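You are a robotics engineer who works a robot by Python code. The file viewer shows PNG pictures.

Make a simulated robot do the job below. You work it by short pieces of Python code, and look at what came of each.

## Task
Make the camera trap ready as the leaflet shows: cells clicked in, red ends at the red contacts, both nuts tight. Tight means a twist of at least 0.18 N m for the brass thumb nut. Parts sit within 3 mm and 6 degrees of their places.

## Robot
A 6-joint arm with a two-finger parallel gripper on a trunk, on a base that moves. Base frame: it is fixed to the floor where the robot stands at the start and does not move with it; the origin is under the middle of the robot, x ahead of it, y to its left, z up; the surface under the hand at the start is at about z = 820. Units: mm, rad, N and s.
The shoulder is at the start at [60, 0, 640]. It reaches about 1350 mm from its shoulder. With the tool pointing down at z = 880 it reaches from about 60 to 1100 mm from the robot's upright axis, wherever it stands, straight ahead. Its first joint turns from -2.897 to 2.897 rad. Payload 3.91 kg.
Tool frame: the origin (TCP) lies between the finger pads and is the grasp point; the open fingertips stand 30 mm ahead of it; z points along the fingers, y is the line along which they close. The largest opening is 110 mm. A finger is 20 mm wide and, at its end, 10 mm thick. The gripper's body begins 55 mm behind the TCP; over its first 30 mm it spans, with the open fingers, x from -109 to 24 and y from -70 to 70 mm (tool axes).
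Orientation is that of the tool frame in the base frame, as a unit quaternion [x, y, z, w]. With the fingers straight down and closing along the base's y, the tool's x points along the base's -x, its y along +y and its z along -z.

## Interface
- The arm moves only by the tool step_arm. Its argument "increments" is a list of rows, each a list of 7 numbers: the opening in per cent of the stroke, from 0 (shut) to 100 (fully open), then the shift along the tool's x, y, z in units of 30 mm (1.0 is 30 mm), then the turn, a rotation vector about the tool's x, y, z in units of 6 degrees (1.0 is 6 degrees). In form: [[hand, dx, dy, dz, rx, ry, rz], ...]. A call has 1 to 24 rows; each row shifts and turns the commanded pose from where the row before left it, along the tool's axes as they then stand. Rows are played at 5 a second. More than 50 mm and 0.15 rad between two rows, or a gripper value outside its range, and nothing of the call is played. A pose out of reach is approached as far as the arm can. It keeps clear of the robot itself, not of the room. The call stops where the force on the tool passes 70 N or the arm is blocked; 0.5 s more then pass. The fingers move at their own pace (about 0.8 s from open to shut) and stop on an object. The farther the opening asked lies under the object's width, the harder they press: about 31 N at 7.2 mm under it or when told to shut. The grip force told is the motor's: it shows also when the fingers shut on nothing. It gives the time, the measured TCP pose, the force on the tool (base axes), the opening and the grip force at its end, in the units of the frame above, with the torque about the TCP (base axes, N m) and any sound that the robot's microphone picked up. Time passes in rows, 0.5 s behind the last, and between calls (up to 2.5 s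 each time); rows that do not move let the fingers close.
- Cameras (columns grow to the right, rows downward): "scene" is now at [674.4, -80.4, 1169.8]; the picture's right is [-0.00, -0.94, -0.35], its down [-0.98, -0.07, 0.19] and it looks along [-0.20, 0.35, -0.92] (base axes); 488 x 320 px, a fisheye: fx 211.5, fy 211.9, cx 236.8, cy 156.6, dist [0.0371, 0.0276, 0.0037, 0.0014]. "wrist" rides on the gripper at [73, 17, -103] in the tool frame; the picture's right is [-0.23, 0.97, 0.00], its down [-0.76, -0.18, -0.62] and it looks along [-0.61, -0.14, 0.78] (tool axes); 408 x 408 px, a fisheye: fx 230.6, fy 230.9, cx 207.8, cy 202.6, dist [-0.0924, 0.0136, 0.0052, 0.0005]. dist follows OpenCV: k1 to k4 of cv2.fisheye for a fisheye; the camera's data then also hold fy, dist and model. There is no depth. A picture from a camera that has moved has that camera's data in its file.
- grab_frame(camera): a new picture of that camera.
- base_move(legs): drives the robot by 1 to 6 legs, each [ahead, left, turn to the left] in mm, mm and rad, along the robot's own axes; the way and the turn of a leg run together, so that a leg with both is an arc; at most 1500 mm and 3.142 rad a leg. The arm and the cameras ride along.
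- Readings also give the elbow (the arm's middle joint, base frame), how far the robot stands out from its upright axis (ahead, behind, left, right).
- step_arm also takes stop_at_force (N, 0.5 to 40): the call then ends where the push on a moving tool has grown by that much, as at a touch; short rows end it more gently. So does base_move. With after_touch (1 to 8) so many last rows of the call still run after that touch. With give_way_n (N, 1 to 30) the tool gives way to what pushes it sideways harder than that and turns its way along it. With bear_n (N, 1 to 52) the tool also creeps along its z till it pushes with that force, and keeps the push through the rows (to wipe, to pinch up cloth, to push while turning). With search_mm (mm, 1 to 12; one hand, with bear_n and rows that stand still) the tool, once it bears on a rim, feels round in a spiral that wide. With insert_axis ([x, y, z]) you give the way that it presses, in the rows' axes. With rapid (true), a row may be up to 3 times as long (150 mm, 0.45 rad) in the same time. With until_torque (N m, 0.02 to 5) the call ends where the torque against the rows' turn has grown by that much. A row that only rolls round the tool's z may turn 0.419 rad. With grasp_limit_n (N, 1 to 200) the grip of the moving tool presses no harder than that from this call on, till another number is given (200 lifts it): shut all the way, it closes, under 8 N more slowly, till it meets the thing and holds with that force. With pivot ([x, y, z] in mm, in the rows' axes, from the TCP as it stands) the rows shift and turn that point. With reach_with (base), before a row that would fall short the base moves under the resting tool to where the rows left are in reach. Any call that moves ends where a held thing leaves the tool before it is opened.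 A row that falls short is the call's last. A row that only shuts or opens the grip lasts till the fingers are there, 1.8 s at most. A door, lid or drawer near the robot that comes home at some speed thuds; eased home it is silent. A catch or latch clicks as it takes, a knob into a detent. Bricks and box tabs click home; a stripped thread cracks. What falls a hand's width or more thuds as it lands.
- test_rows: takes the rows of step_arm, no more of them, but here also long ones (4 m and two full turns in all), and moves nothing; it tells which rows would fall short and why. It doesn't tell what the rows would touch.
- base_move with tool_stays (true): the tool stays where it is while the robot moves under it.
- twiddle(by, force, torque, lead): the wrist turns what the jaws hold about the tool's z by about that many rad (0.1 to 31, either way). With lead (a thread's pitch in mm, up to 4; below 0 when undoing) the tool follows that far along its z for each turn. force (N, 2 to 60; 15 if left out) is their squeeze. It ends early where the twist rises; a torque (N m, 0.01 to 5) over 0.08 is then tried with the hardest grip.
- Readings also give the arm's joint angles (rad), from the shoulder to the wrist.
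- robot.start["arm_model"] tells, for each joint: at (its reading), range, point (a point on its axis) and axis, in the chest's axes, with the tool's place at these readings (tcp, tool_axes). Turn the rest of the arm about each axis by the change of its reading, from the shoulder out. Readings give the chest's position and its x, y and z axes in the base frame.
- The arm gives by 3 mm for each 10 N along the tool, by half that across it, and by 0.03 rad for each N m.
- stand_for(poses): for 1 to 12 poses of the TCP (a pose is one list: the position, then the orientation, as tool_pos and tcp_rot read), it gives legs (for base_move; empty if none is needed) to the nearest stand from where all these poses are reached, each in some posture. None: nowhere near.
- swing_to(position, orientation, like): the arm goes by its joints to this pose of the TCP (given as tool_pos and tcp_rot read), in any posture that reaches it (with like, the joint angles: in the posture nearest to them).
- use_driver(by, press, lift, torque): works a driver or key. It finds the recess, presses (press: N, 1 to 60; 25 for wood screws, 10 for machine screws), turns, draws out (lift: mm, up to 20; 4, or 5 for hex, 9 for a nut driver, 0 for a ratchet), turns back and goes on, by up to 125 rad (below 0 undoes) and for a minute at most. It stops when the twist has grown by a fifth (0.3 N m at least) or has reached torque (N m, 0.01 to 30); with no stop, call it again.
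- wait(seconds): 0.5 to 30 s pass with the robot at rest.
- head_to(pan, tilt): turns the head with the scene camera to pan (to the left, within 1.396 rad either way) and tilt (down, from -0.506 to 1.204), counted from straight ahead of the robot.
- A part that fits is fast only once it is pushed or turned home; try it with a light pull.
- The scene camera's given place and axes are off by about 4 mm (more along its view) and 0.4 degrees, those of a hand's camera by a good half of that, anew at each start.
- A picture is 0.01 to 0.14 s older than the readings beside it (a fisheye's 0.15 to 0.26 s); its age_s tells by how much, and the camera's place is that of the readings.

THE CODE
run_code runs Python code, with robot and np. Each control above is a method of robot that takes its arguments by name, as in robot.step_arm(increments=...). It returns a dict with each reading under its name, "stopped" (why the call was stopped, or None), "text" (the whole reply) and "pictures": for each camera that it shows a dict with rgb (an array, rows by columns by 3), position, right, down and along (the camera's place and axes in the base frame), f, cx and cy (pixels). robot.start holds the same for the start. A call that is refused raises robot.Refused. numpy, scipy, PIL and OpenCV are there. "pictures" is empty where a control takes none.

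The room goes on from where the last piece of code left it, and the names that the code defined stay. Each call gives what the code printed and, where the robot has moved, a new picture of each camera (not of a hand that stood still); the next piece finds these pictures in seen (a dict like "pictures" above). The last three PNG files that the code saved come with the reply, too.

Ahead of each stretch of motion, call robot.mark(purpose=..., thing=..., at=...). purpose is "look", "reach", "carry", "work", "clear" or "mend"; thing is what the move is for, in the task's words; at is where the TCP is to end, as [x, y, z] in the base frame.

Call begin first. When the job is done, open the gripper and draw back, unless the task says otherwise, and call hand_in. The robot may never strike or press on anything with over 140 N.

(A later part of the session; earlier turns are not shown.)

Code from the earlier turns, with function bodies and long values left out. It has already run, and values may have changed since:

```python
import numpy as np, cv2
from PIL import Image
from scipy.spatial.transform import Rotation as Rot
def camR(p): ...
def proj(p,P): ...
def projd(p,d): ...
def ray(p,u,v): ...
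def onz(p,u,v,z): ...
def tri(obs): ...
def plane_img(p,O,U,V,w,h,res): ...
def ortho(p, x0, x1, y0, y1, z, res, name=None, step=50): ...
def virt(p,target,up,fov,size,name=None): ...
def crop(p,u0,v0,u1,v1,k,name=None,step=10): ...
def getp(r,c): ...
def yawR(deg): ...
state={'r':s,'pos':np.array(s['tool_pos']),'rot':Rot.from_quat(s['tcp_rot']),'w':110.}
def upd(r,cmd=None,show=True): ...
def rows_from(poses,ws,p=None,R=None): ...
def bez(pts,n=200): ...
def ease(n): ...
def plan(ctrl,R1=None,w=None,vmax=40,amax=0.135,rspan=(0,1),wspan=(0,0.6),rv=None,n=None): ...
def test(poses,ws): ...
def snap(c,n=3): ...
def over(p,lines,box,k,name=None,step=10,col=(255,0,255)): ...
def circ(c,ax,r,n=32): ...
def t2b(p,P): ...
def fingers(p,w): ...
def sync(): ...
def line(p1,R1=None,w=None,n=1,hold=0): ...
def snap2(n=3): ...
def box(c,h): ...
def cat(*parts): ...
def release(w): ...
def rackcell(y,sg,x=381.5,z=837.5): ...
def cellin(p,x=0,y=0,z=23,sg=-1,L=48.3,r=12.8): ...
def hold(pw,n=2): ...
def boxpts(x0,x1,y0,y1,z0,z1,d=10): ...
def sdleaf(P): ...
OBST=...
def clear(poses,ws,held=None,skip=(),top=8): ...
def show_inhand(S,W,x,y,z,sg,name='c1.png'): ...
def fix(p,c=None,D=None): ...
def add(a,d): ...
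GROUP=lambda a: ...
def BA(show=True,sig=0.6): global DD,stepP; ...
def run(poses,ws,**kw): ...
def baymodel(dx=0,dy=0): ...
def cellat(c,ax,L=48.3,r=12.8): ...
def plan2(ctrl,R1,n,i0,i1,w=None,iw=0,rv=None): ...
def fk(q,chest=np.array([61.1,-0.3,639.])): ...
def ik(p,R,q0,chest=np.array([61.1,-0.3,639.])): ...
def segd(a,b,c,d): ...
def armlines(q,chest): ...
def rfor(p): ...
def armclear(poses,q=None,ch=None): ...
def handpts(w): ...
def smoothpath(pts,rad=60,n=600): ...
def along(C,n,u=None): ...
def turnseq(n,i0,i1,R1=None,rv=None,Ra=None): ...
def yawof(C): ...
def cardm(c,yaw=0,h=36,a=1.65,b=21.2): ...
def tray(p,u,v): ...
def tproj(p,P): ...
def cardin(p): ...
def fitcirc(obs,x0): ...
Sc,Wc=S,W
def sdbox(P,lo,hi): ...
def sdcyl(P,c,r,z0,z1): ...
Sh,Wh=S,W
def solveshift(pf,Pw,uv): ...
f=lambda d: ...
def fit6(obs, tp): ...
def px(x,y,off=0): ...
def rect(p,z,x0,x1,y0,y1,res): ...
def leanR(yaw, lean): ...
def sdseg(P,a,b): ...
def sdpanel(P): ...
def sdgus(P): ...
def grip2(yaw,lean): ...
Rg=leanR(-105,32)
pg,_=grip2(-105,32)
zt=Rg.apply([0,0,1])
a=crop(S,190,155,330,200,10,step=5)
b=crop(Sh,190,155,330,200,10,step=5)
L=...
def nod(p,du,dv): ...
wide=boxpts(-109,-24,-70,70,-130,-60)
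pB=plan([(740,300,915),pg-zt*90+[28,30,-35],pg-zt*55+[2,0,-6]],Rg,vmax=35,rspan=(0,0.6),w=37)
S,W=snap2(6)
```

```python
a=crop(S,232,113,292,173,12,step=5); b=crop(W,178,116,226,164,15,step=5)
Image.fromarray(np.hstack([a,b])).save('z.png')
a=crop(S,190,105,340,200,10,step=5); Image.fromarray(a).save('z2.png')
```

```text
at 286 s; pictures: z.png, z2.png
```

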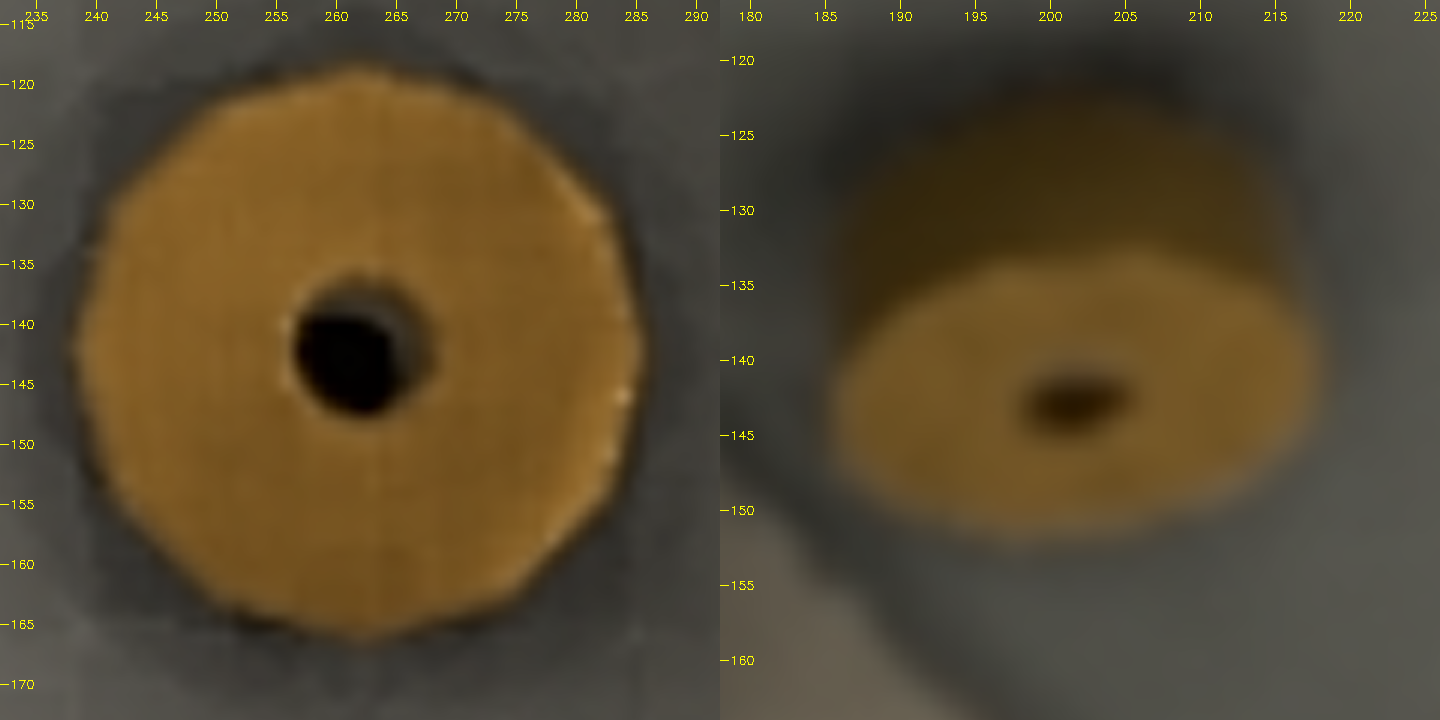

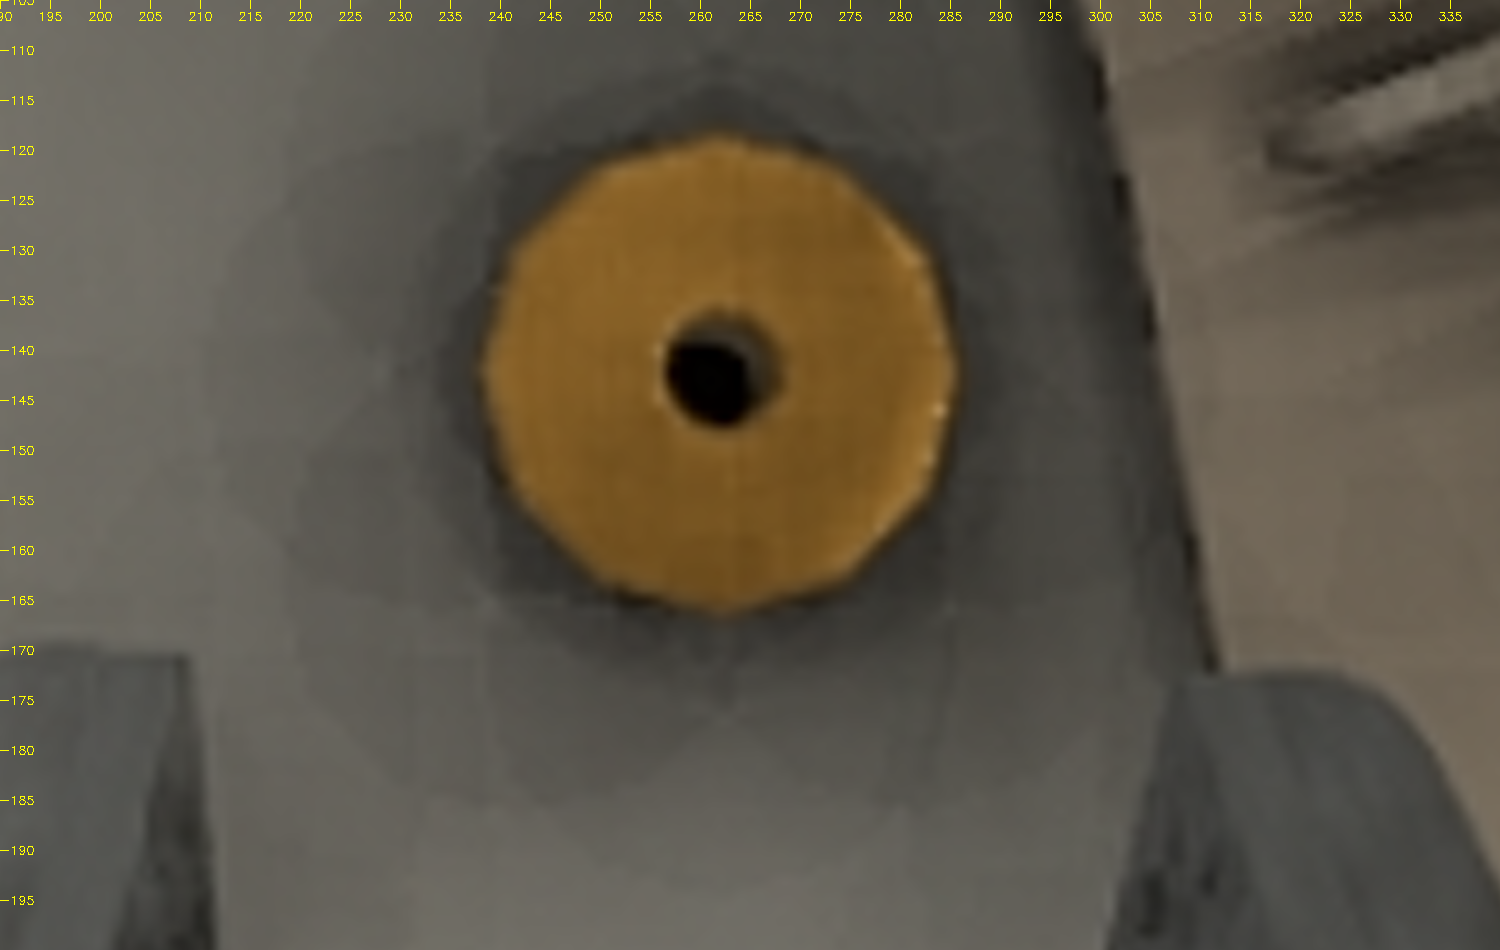

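```python
nod(S,0,4.2); Sf,Wf=fix(S),fix(W); Sn,Wn=S,W
N2,e=tri([(Sf,262.0,142.0),(Wf,201.7,143.0)]); print(N2.round(1),e)
for uv in [(238,142),(285.8,142),(262,118.3),(262.3,166.5)]:
    d=onz(Sf,*uv,N2[2])-N2; print(np.linalg.norm(d).round(2),np.degrees(np.arctan2(d[1],d[0])).round(1))
for z in (819,820,821,822,823): print(z,np.linalg.norm((onz(Wf,201.5,122.3,z)-N2)[:2]).round(1))
print('foot corner',onz(Wf,118.7,95.5,821.5).round(1),'edge',onz(Sf,300.5,112,821.5).round(1),onz(Sf,311.5,170,821.5).round(1))
G0,e=tri([(Sf,319,119.5),(Wf,165,151.5)]); print('gusset tip',G0.round(1),e)
# gusset back edge far point: on plane of gusset
for uv in [(479,62),(400,90)]:
    d=ray(Sf,*uv); c=Sf['position']
    for y in (88,90,92): print(uv,(c+d*(y-c[1])/d[1]).round(0))
sv=dict(state)
for yaw in (-120,-105,-90):
    for lean in (30,33):
        p,R=grip2(yaw,lean); state['pos'],state['rot']=p,R; print(yaw,lean,end=' '); clear([(p,R)],[35],top=7,held=wide); armclear([(p,R)])
state.update(sv)
```

```text
[702.8  92.7 833.8] [array([-0.,  0.]), array([0., 0.])]
13.83 -13.4
13.93 166.9
13.91 -104.1
14.07 77.1
819 10.2
820 11.3
821 12.5
822 13.6
823 14.8
foot corner [677.4 169.3 821.5] edge [671.9  78.3 821.5] [674.2 116.6 821.5]
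gusset tip [660.8  85.8 821.6] [array([-0.1, -0. ]), array([-0.,  0.])]
(479, 62) [624.  88. 908.]
(479, 62) [637.  90. 914.]
(479, 62) [649.  92. 920.]
(400, 90) [642.  88. 880.]
(400, 90) [652.  90. 890.]
(400, 90) [662.  92. 900.]
-120 30 clearance: held/gusset -3@0, fing/table 4@0, fing/foot 4@0, fing/gusset 10@0, head/gusset 11@0, held/panel 23@0, wcam/rail 36@0
arm axis to leaflet [60] upper arm x max 86 joint margin 0.64 q [ 0.44  0.5   0.    1.36 -0.53  1.37  1.78]
-120 33 clearance: held/gusset -3@0, fing/table 4@0, fing/foot 4@0, fing/gusset 10@0, head/gusset 12@0, held/panel 27@0, wcam/rail 38@0
arm axis to leaflet [70] upper arm x max 87 joint margin 0.63 q [ 0.43  0.5   0.    1.36 -0.59  1.38  1.81]
-105 30 clearance: held/gusset -3@0, fing/foot 1@0, fing/table 4@0, fing/gusset 8@0, head/gusset 18@0, held/panel 22@0, body/gusset 31@0
arm axis to leaflet [60] upper arm x max 74 joint margin 0.80 q [ 0.44  0.45  0.    1.44 -0.55  1.21  1.57]
-105 33 clearance: held/gusset -3@0, fing/foot 1@0, fing/table 4@0, fing/gusset 8@0, head/gusset 18@0, held/panel 23@0, body/gusset 35@0
arm axis to leaflet [70] upper arm x max 75 joint margin 0.80 q [ 0.43  0.45  0.    1.45 -0.61  1.21  1.61]
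-90 30 clearance: held/gusset -3@0, fing/foot 0@0, fing/table 4@0, fing/gusset 5@0, body/gusset 17@0, head/gusset 20@0, held/panel 25@0
arm axis to leaflet [53] upper arm x max 64 joint margin 0.95 q [ 0.46  0.4   0.    1.51 -0.54  1.05  1.35]
-90 33 clearance: held/gusset -3@0, fing/foot 0@0, fing/table 4@0, fing/gusset 5@0, head/gusset 21@0, body/gusset 21@0, held/panel 24@0
arm axis to leaflet [63] upper arm x max 63 joint margin 0.97 q [ 0.44  0.4   0.    1.53 -0.61  1.04  1.39]
at 286 s; pictures: none, as the robot has not moved
```

```python
OBST['foot']=lambda P: sdbox(P,(480,-240,815),(674,172,822))
pg,Rg=grip2(-88.5,33); pg=pg+[0.3,0,-1]; zt=Rg.apply([0,0,1])
off=S['tp']-state['pos']; gc=pg-off; print(pg.round(1),off.round(1))
pl=plan([gc-zt*32,gc-zt*15,gc],Rg,w=36,n=7,rspan=(0,0.6),wspan=(2,2))
clear(*pl); armclear(pl[0])
r=run(*hold(pl,2),stop_at_force=3.5)
S,W=snap2(6); nod(S,0,4.2); Sf,Wf=fix(S),fix(W)
a=over(S,[circ(N2,(0,0,1),13.9)]+fingers(S,state['r']['gripper_width']),(180,120,340,260),6); b=over(W,[circ(N2,(0,0,1),13.9)]+fingers(W,state['r']['gripper_width']),(150,115,270,220),8)
Image.fromarray(np.hstack([a,b])).save('z.png')
```

```text
[702.8 104.6 853.1] [ 1.3 -1.9  0.2]
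clearance: fing/foot 0@6, fing/table 2@6, fing/gusset 4@6, head/gusset 20@6, body/gusset 21@6, body/panel 32@3, head/panel 44@0, wcam/table 45@6
arm axis to leaflet [88, 82, 76, 71, 67, 65, 63] upper arm x max 70 joint margin 0.75 q [ 0.44  0.39  0.    1.54 -0.61  1.02  1.37]
t 288.3 pos [701.4, 107.4, 854.5] ypr [-88.51 -32.61  -0.18] F [-0.2, -0.2, 0.4] T [-0.02, -0.02, 0.02] w 37.2 g 0.0 stop: None
   > mean force: [-0.18, -0.2, -0.02]
   > joints allow a turn about the tool's z of: [1.571, -4.363]
tool est [702.  106.7 853.3] dev [[-0.0, -0.6, -1.4], [-0.1, 0.3, 0.4], [0.1, 0.3, 1.0]] cmd [701.5 106.5 852.9]
at 288 s; pictures: scene, wrist, z.png
```

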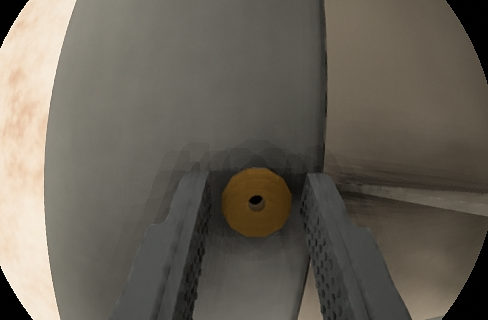

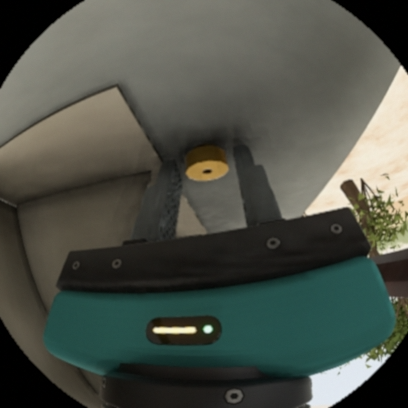

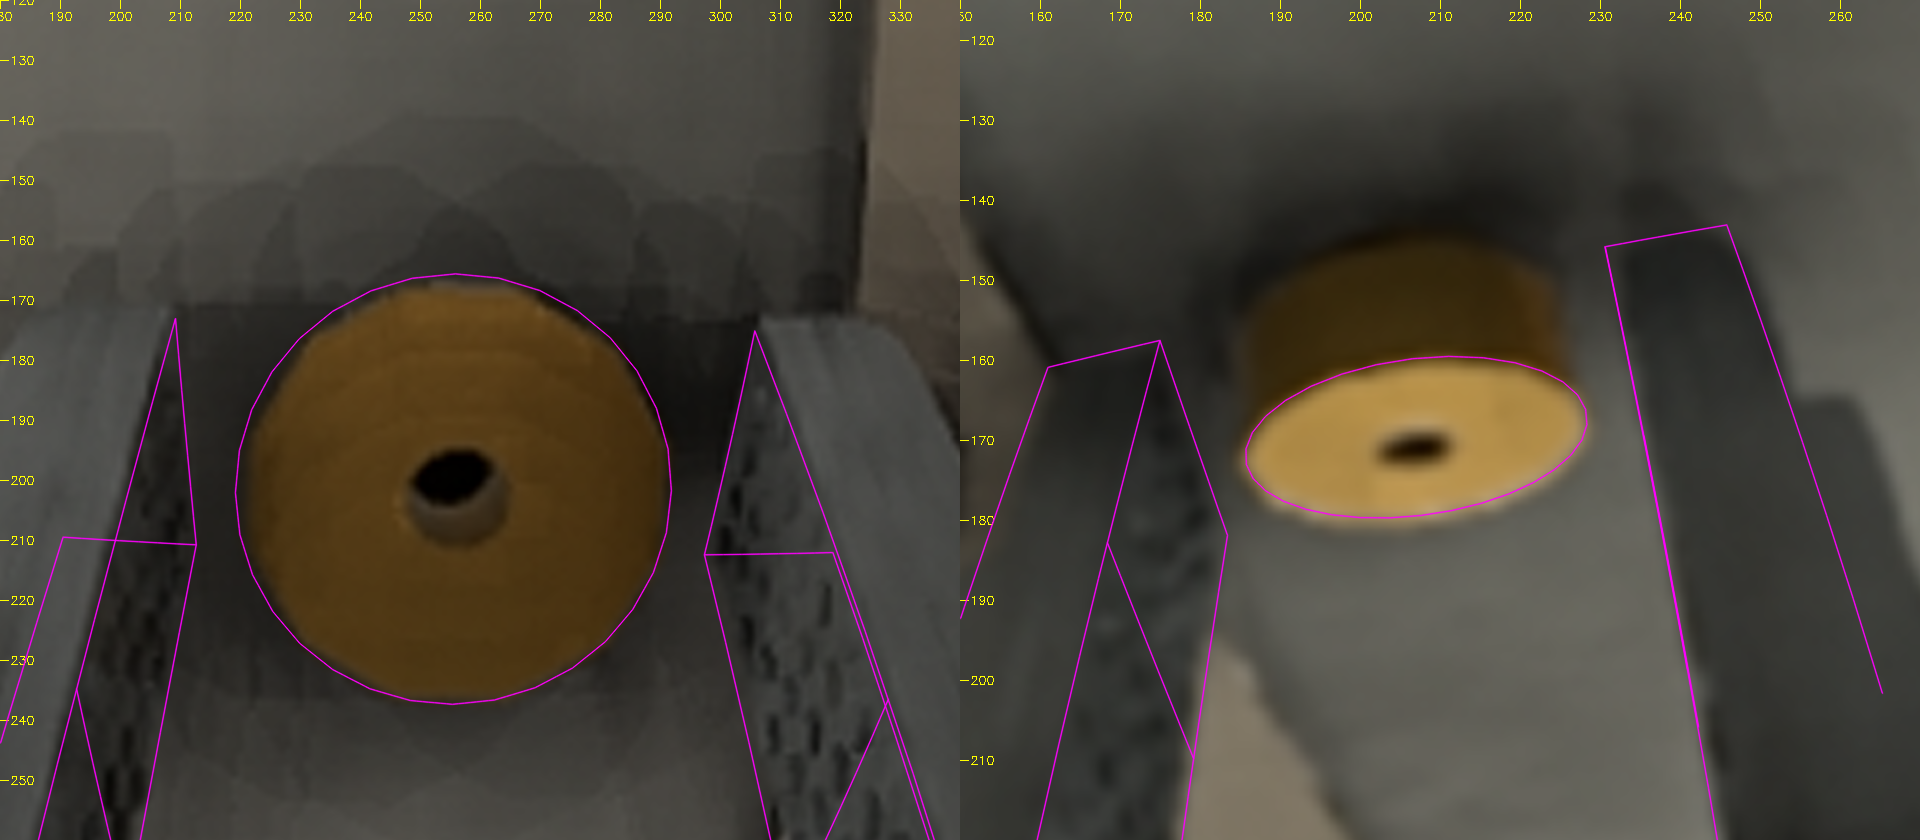

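```python
Nn,e=tri([(Sf,256.3,202.8),(Wf,206.7,171.0)]); print(Nn.round(1),e,Rot.from_quat(S['tq']).inv().apply(Nn-S['tp']).round(1))
g=state['pos']+np.array([0.4,-1.8,-0.4])
r=run([(g,state['rot'])]*3,[37.2,0,0])
S,W=snap2(6); nod(S,0,4.2); Sf,Wf=fix(S),fix(W)
a=over(S,[circ(N2,(0,0,1),13.9)],(180,120,340,260),6); b=over(W,[circ(N2,(0,0,1),13.9)],(150,115,270,220),8)
Image.fromarray(np.hstack([a,b])).save('z.png')
```

```text
[702.6  92.9 834.3] [array([0.1, 0. ]), array([ 0.1, -0. ])] [-1.4  0.3 23.5]
t 289.2 pos [702.7, 106.5, 853.8] ypr [-88.53 -33.2   -0.1 ] F [-0.2, 0.6, 1.5] T [-0.01, 0.0, -0.03] w 26.9 g 31.1 stop: None
   > mean force: [-0.62, 0.06, 0.99]
   > joints allow a turn about the tool's z of: [1.571, -4.363]
tool est [703.6 105.8 853. ] dev [[0.2, -0.8, -1.0], [0.3, -0.5, 0.6], [-0.4, 1.4, 0.4]] cmd [701.9 104.7 852.5]
at 289 s; pictures: scene, wrist, z.png
```

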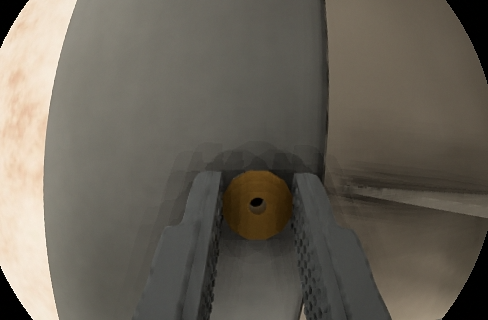

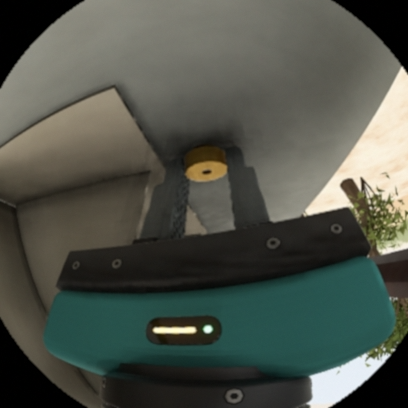

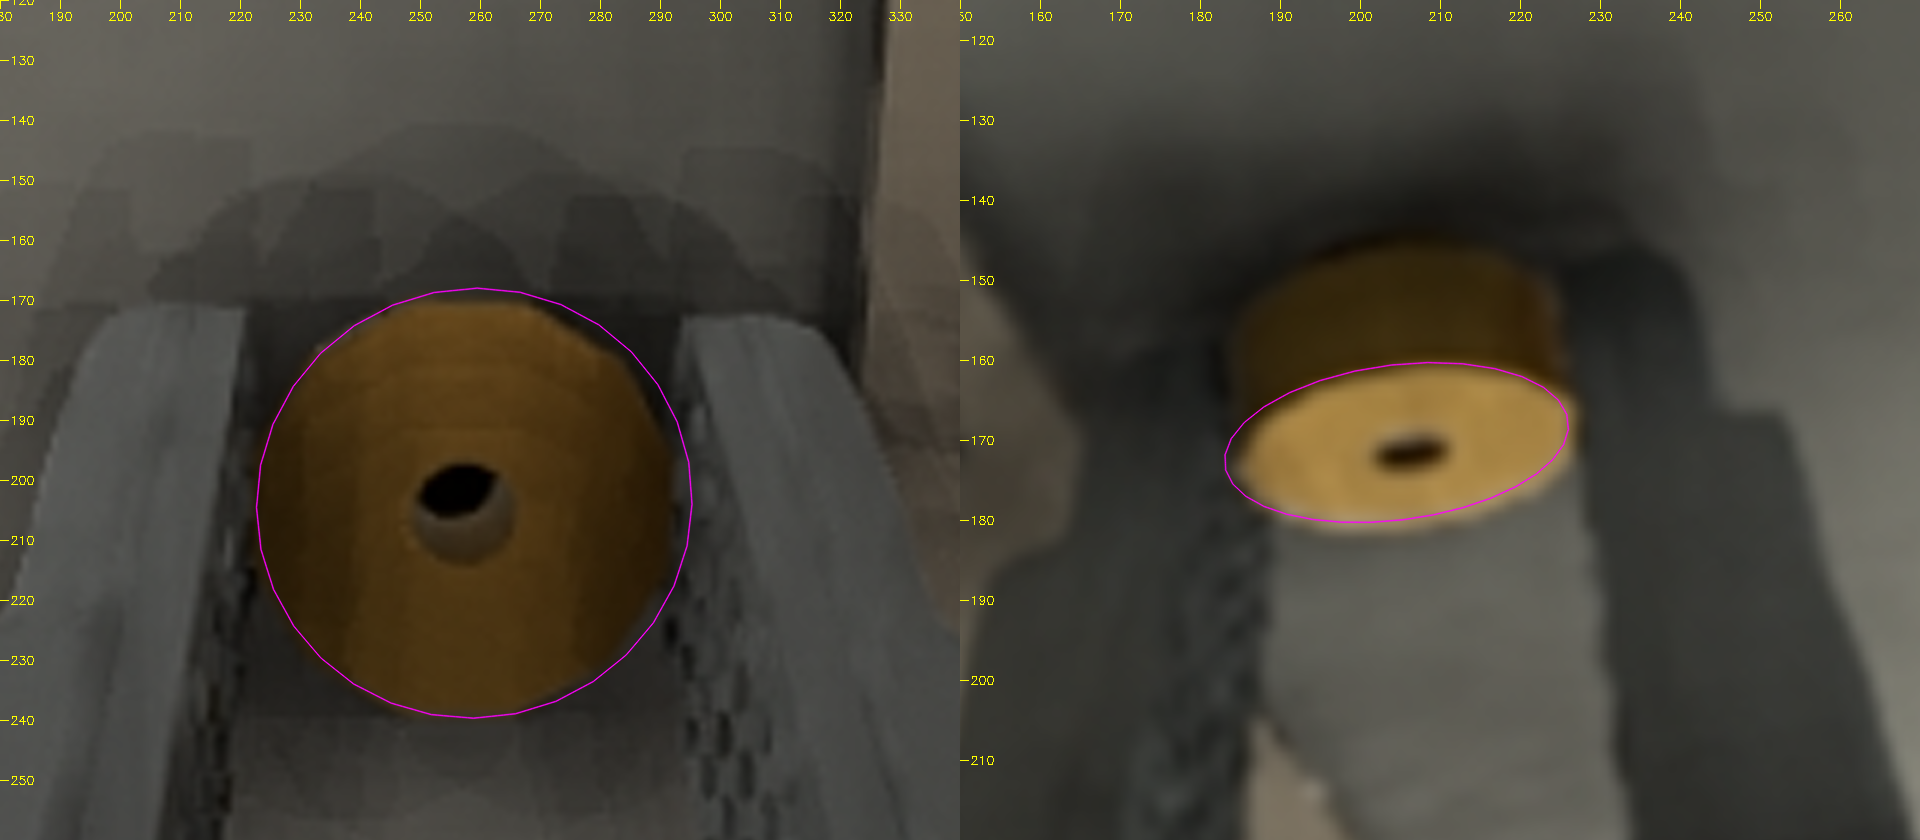

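```python
Nn,e=tri([(Sf,257.3,205.6),(Wf,206.4,171.6)]); Rq=Rot.from_quat(S['tq']); nutT2=Rq.inv().apply(Nn-S['tp']); print(Nn.round(1),e,nutT2.round(1))
upT=Rq.inv().apply([0,0,1]); Sg,Wg=S,W
nut2pts=np.array([nutT2+Rq.inv().apply([14*np.cos(a),14*np.sin(a),-z]) for a in np.linspace(0,6.28,13) for z in (0,12)]+[nutT2-upT*15.5])
Rg=state['rot']; p0=state['pos'].copy(); zt=Rg.apply([0,0,1])
goal=np.array([448.6,386.5,952])-Rg.apply(nutT2)+[1.5,0.5,0]; print(goal.round(1))
C=smoothpath([p0,p0-zt*45+[4,0,0],(728,230,910),(660,385,985),(520,goal[1],992),goal+[0,0,12],goal],rad=70)
P=along(C,19); pl=([(p,Rg) for p in P],[0]*len(P)); print(P.round(), np.linalg.norm(np.diff(P,axis=0),axis=1).max())
clear(pl[0],[27]*len(P),held=nut2pts,top=10); armclear(pl[0]); test(*pl)
```

```text
[703.8  93.  834.6] [array([-0.5, -0.1]), array([-0.2,  0.1])] [-0.6 -0.  22.5]
[449.8 399.7 970.5]
[[703. 109. 860.]
 [704. 118. 872.]
 [707. 134. 886.]
 [712. 159. 895.]
 [719. 192. 903.]
 [719. 226. 913.]
 [713. 259. 925.]
 [702. 290. 939.]
 [689. 320. 953.]
 [673. 348. 967.]
 [649. 372. 979.]
 [618. 387. 986.]
 [583. 393. 989.]
 [547. 396. 990.]
 [513. 399. 990.]
 [486. 400. 987.]
 [465. 400. 984.]
 [451. 400. 979.]
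 [450. 400. 971.]] 35.73057328604576
clearance: wcam/leaf2 -3@12, held/table 1@0, fing/table 4@0, fing/foot 5@0, fing/gusset 9@0, held/stud2 11@18, held/foot 15@0, fing/stud2 18@18, head/gusset 20@0, body/gusset 21@0
arm axis to leaflet [65, 70, 83, 106, 130, 147, 163, 180, 200, 223, 242, 257, 266, 276, 288, 298, 305, 310, 308] upper arm x max 61 joint margin 0.55 q [ 0.1  -0.2   0.    2.02 -0.6   1.29  1.6 ]
every row is in reach
at 289 s; pictures: scene, wrist
```

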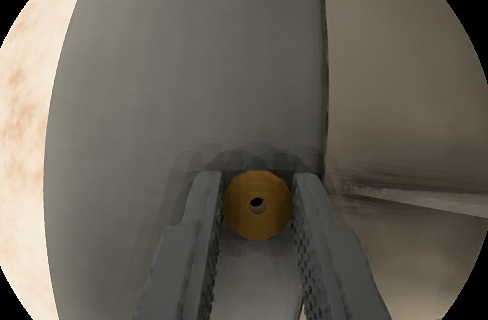

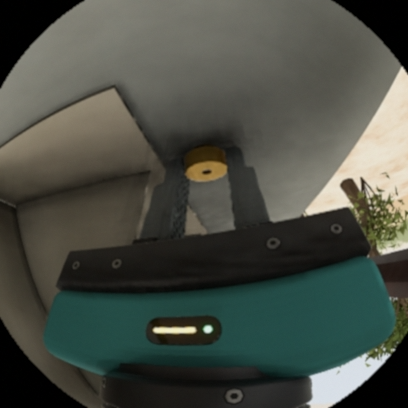

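```python
C=smoothpath([p0,p0-zt*45+[4,0,0],(726,230,910),(655,325,980),(530,360,996),goal+[0,-3,18],goal],rad=70)
P=along(C,18); pl=([(p,Rg) for p in P],[0]*len(P)); print(P.round(), np.linalg.norm(np.diff(P,axis=0),axis=1).max())
clear(pl[0],[27]*len(P),held=nut2pts,top=16); armclear(pl[0])
```

```text
[[703. 109. 860.]
 [704. 118. 873.]
 [707. 135. 886.]
 [712. 162. 896.]
 [718. 195. 904.]
 [715. 228. 916.]
 [703. 257. 931.]
 [686. 283. 949.]
 [664. 306. 965.]
 [637. 324. 978.]
 [606. 338. 986.]
 [572. 349. 990.]
 [538. 359. 993.]
 [506. 372. 993.]
 [480. 383. 991.]
 [460. 392. 987.]
 [450. 398. 979.]
 [450. 400. 971.]] 35.47549962825134
clearance: held/table 1@0, fing/table 4@0, fing/foot 5@0, fing/gusset 9@0, held/stud2 11@17, held/foot 15@0, fing/stud2 18@17, head/gusset 20@0, body/gusset 21@0, held/gusset 23@0, held/tabs 25@17, fing/tabs 28@17, held/cover 28@17, body/panel 32@1, fing/cover 36@17, head/panel 38@5
arm axis to leaflet [65, 70, 84, 108, 130, 145, 155, 166, 179, 194, 209, 225, 244, 266, 286, 302, 309, 308] upper arm x max 61 joint margin 0.55 q [ 0.1  -0.2   0.    2.02 -0.6   1.29  1.6 ]
at 289 s; pictures: none, as the robot has not moved
```

```python
robot.mark(purpose="carry",thing="brass thumb nut (second)",at=[449,400,951])
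r=run(*hold(pl,2))
S,W=snap2(6); nod(S,0,4.2); Sf,Wf=fix(S),fix(W)
Image.fromarray(cv2.resize(S['rgb'],None,fx=3,fy=3,interpolation=cv2.INTER_CUBIC)).save('s.png')
a=crop(S,180,110,340,270,6); b=crop(W,150,105,270,225,8)
Image.fromarray(np.hstack([a,b])).save('z.png')
Image.fromarray(cv2.resize(W['rgb'],None,fx=3,fy=3,interpolation=cv2.INTER_CUBIC)).save('w.png')
```

```text
t 294.2 pos [450.3, 400.7, 968.0] ypr [-8.847e+01 -3.295e+01 -3.000e-02] F [1.2, -0.1, -1.0] T [0.01, 0.01, -0.01] w 26.9 g 30.7 stop: None
   > mean force: [0.34, -0.03, -0.81]
   > joints allow a turn about the tool's z of: [1.396, -4.538]
tool est [451.  400.3 967.1] dev [[-0.1, -0.7, -1.0], [-0.6, -0.4, 0.6], [0.7, 1.0, 0.4]] cmd [449.8 399.7 970.5]
at 294 s; pictures: scene, wrist, s.png, z.png, w.png
```

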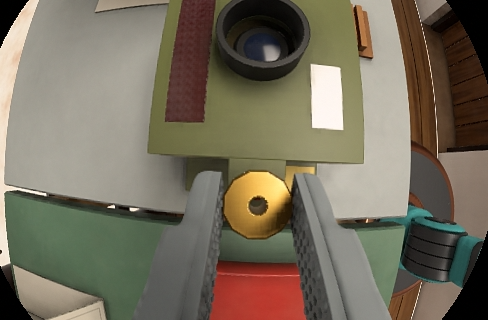

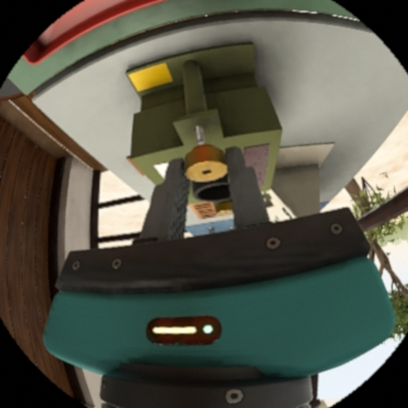

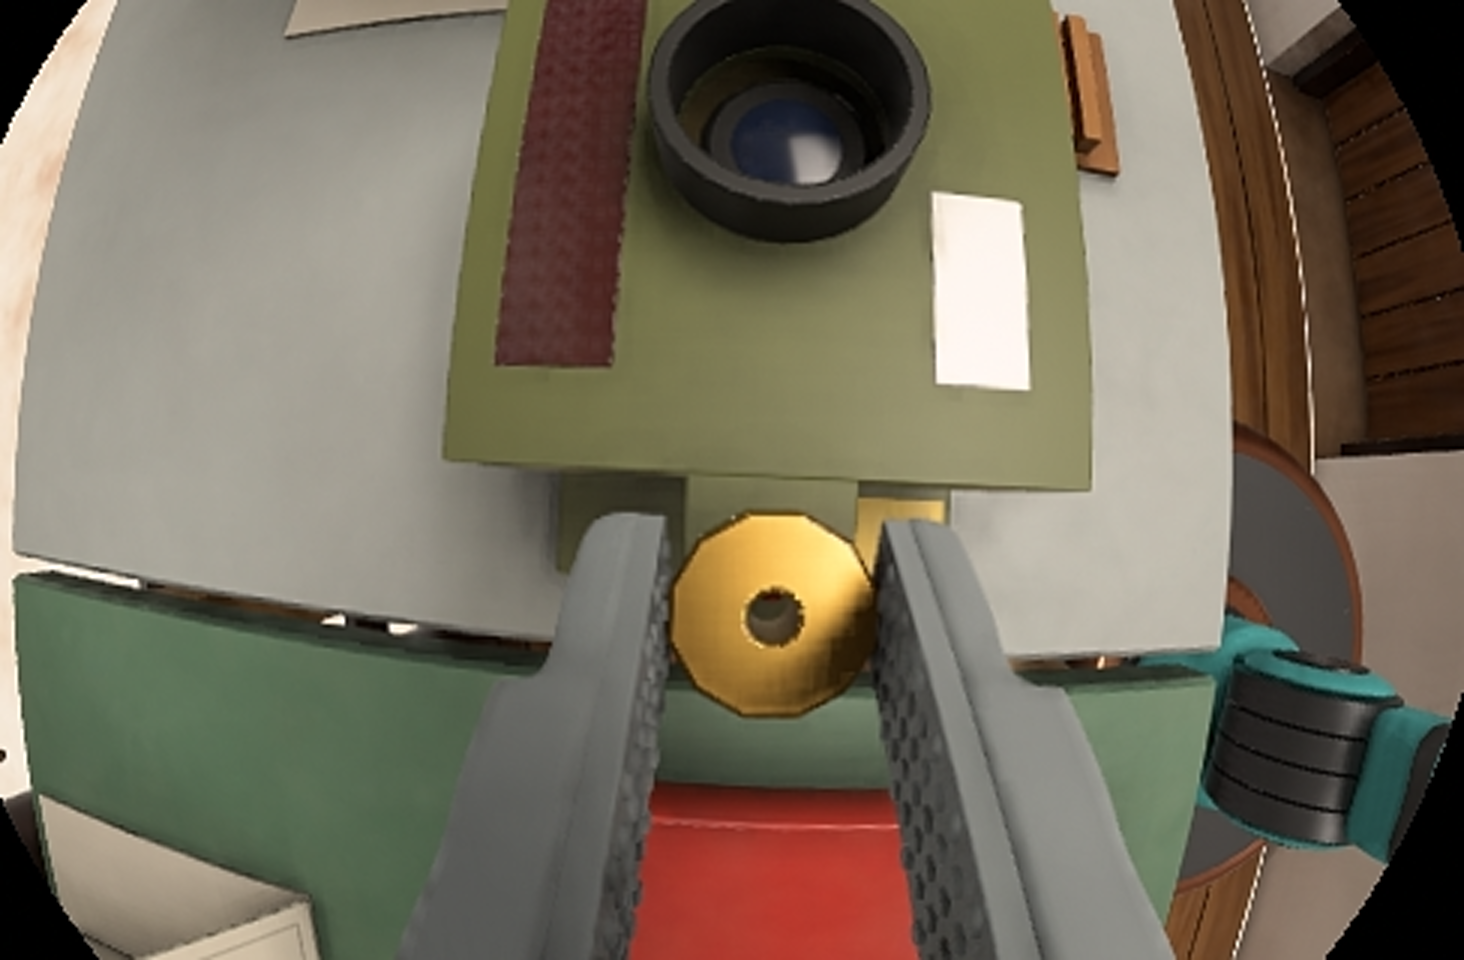

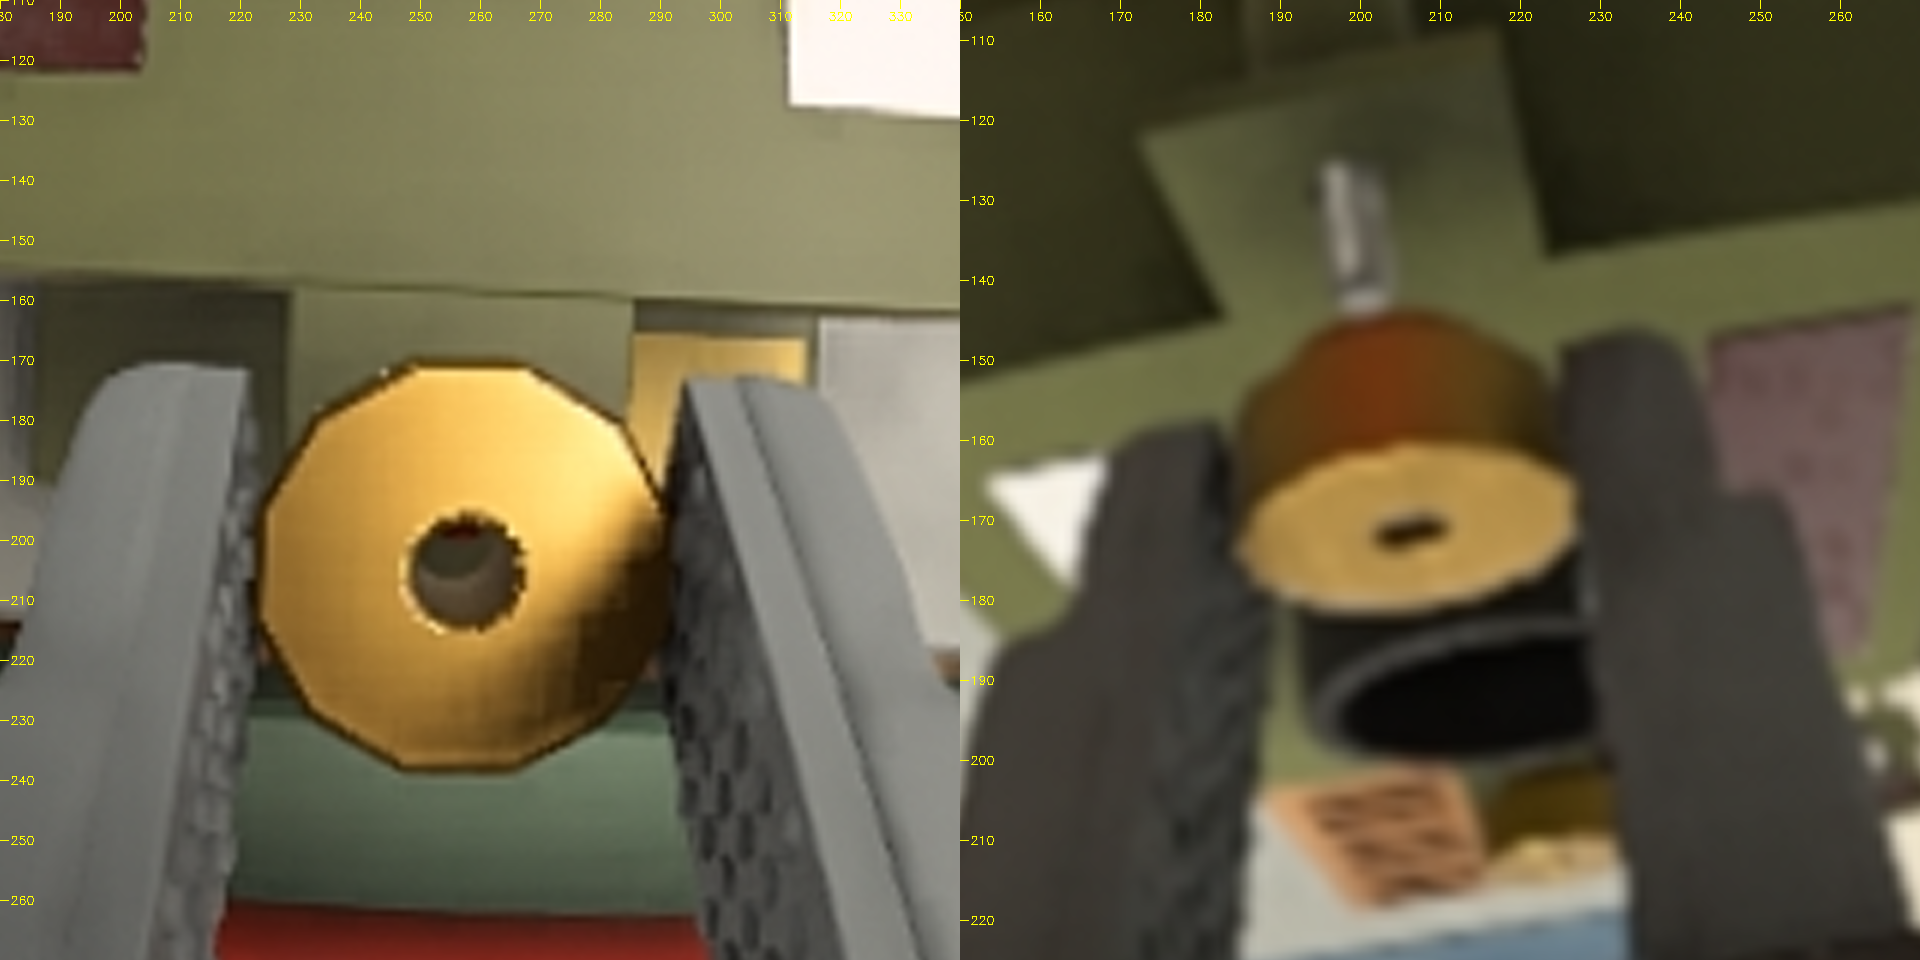

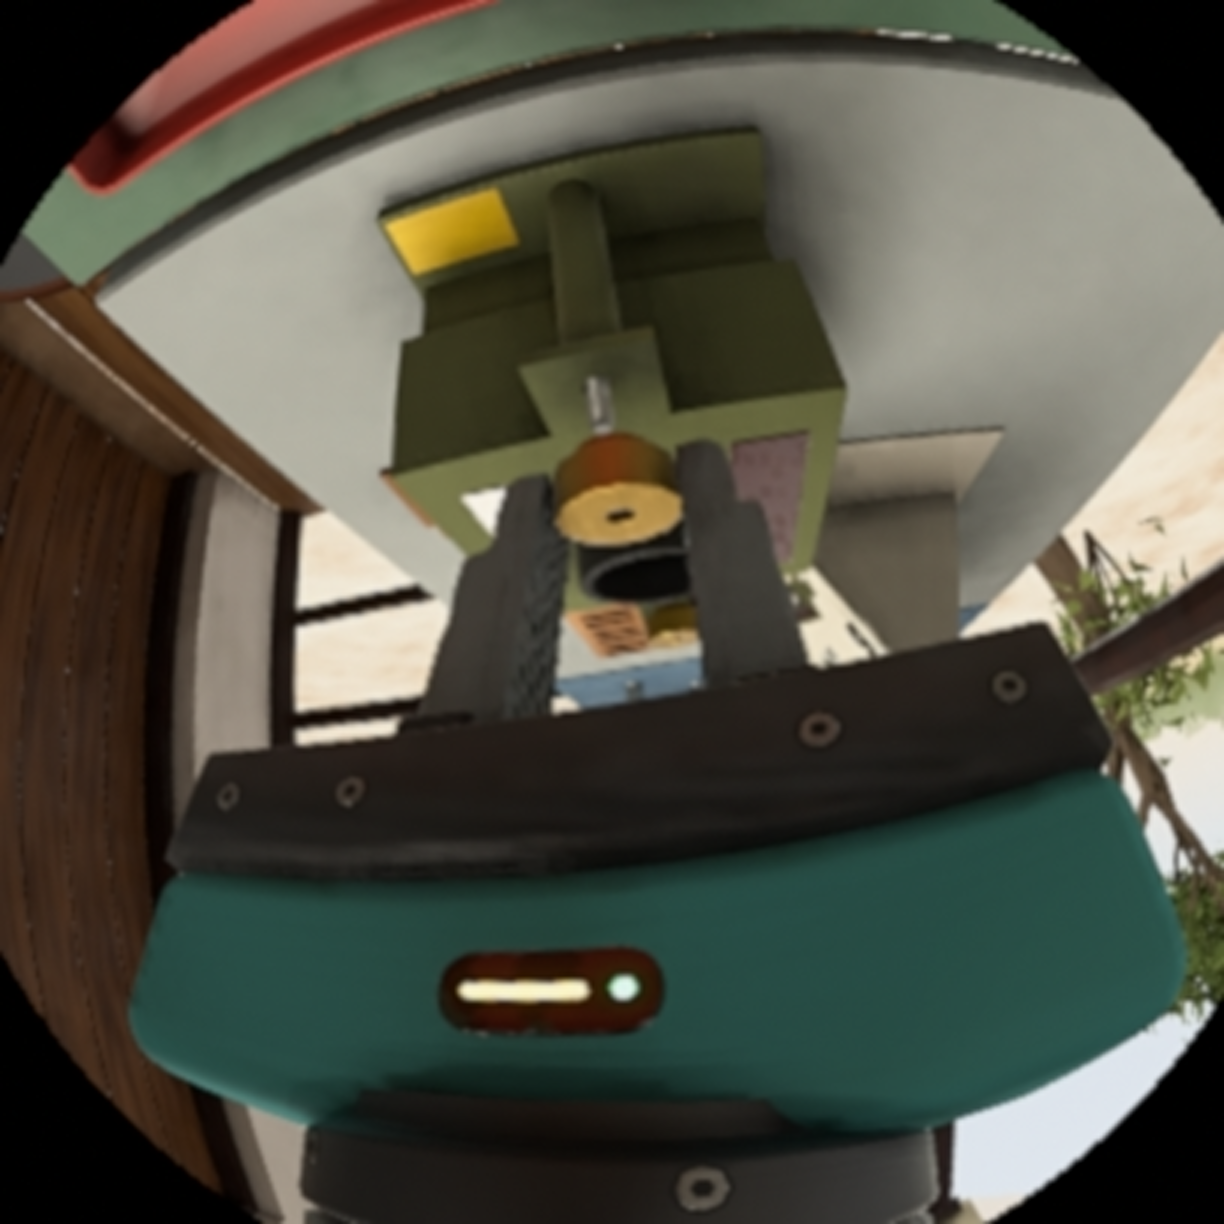

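```python
Nn,e=tri([(Sf,257.5,205.5),(Wf,206.4,171.5)]); print('nut top',Nn.round(1),e)
A,e=tri([(Sf,228.8,158.0),(Wf,223.3,137.3)]); print(A.round(1),e)
B,e=tri([(Sf,285.5,160.0),(Wf,183.3,145.0)]); print(B.round(1),e)
zt_=(A[2]+B[2])/2
for nm,uv,z in [('foot',(198.7,127.8),zt_),('tip',(200.5,142.5),zt_+13),('c1',(172.3,122.3),zt_),('c2',(217.3,109),zt_)]: print(nm,onz(Wf,*uv,z).round(1))
print('mid',((A+B)/2).round(1))
# same corners at the cover stage
Scf,Wcf=fix(Sc),fix(Wc)
print('then: root',onz(Scf,404,180,912.2).round(1),'stud tip (448.3,386.4) hole (448.6,386.5)')
a=crop(S,243,190,273,220,24,step=5); b=crop(W,185,118,221,154,20,step=5)
Image.fromarray(np.hstack([a,b])).save('z.png')
```

```text
nut top [451.3 387.6 948.6] [array([-0.6, -0.1]), array([-0.4,  0.1])]
[465.9 368.8 911.8] [array([-0.6, -0.1]), array([-0.4,  0. ])]
[434.  368.4 911.4] [array([0.3, 0. ]), array([ 0.2, -0.1])]
foot [450.2 386.7 911.6]
tip [450.  386.2 924.6]
c1 [434.1 399.6 911.6]
c2 [466.1 403.5 911.6]
mid [450.  368.6 911.6]
then: root [432.7 370.  912.2] stud tip (448.3,386.4) hole (448.6,386.5)
at 294 s; pictures: z.png
```

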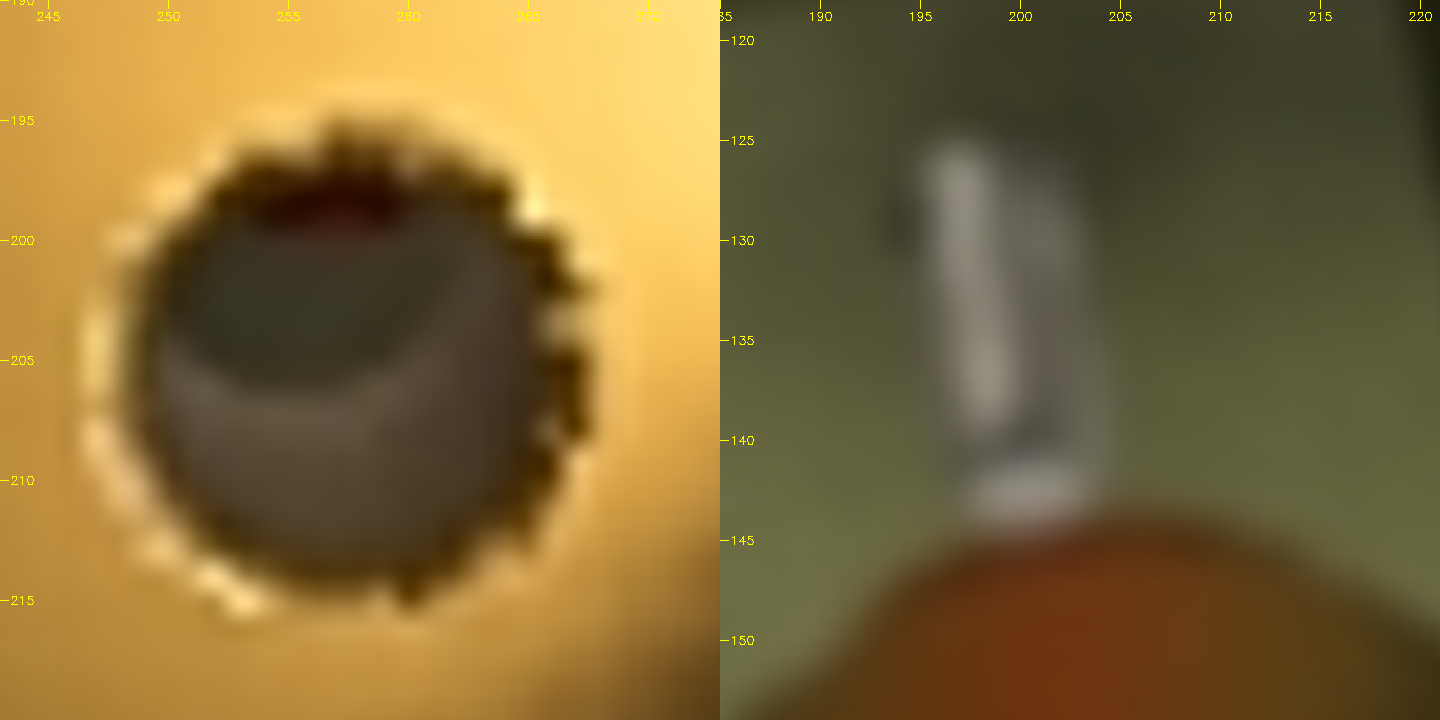

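```python
print(onz(Sf,256.7,200.2,924.6).round(1))
Sh2,Wh2=S,W; Nh2=Nn.copy()
g=state['pos']+np.array([-1.3,-1.3,0])
ps=[(g+[0,0,-z],state['rot']) for z in (2,4,6,8,10,12,14,16,18,20,22)]
r=run(ps,[0]*len(ps),stop_at_force=5)
S,W=snap2(6); nod(S,0,4.2); Sf,Wf=fix(S),fix(W)
a=crop(S,180,110,340,270,6); b=crop(W,150,105,270,225,8)
Image.fromarray(np.hstack([a,b])).save('z.png')
```

```text
[449.9 389.2 924.6]
t 296.9 pos [449.3, 399.4, 952.2] ypr [-8.838e+01 -3.292e+01 -6.000e-02] F [0.0, -0.1, 0.3] T [0.0, -0.01, -0.01] w 26.9 g 31.2 stop: stopped in row 11: the force on the tool changed by as much as was asked; the commanded pose now lies on the row's line, as far along as the tool got
   > joints allow a turn about the tool's z of: [1.396, -4.538]
   > stopped in row 11: the force on the tool changed by as much as was asked; the commanded pose now lies on the row's line, as far along as the tool got
tool est [449.4 399.1 951.2] dev [[-0.4, -0.1, -1.0], [0.3, -0.4, 0.3], [0.1, 0.4, 0.7]] cmd [448.5 398.4 952.2]
at 297 s; pictures: scene, wrist, z.png
```

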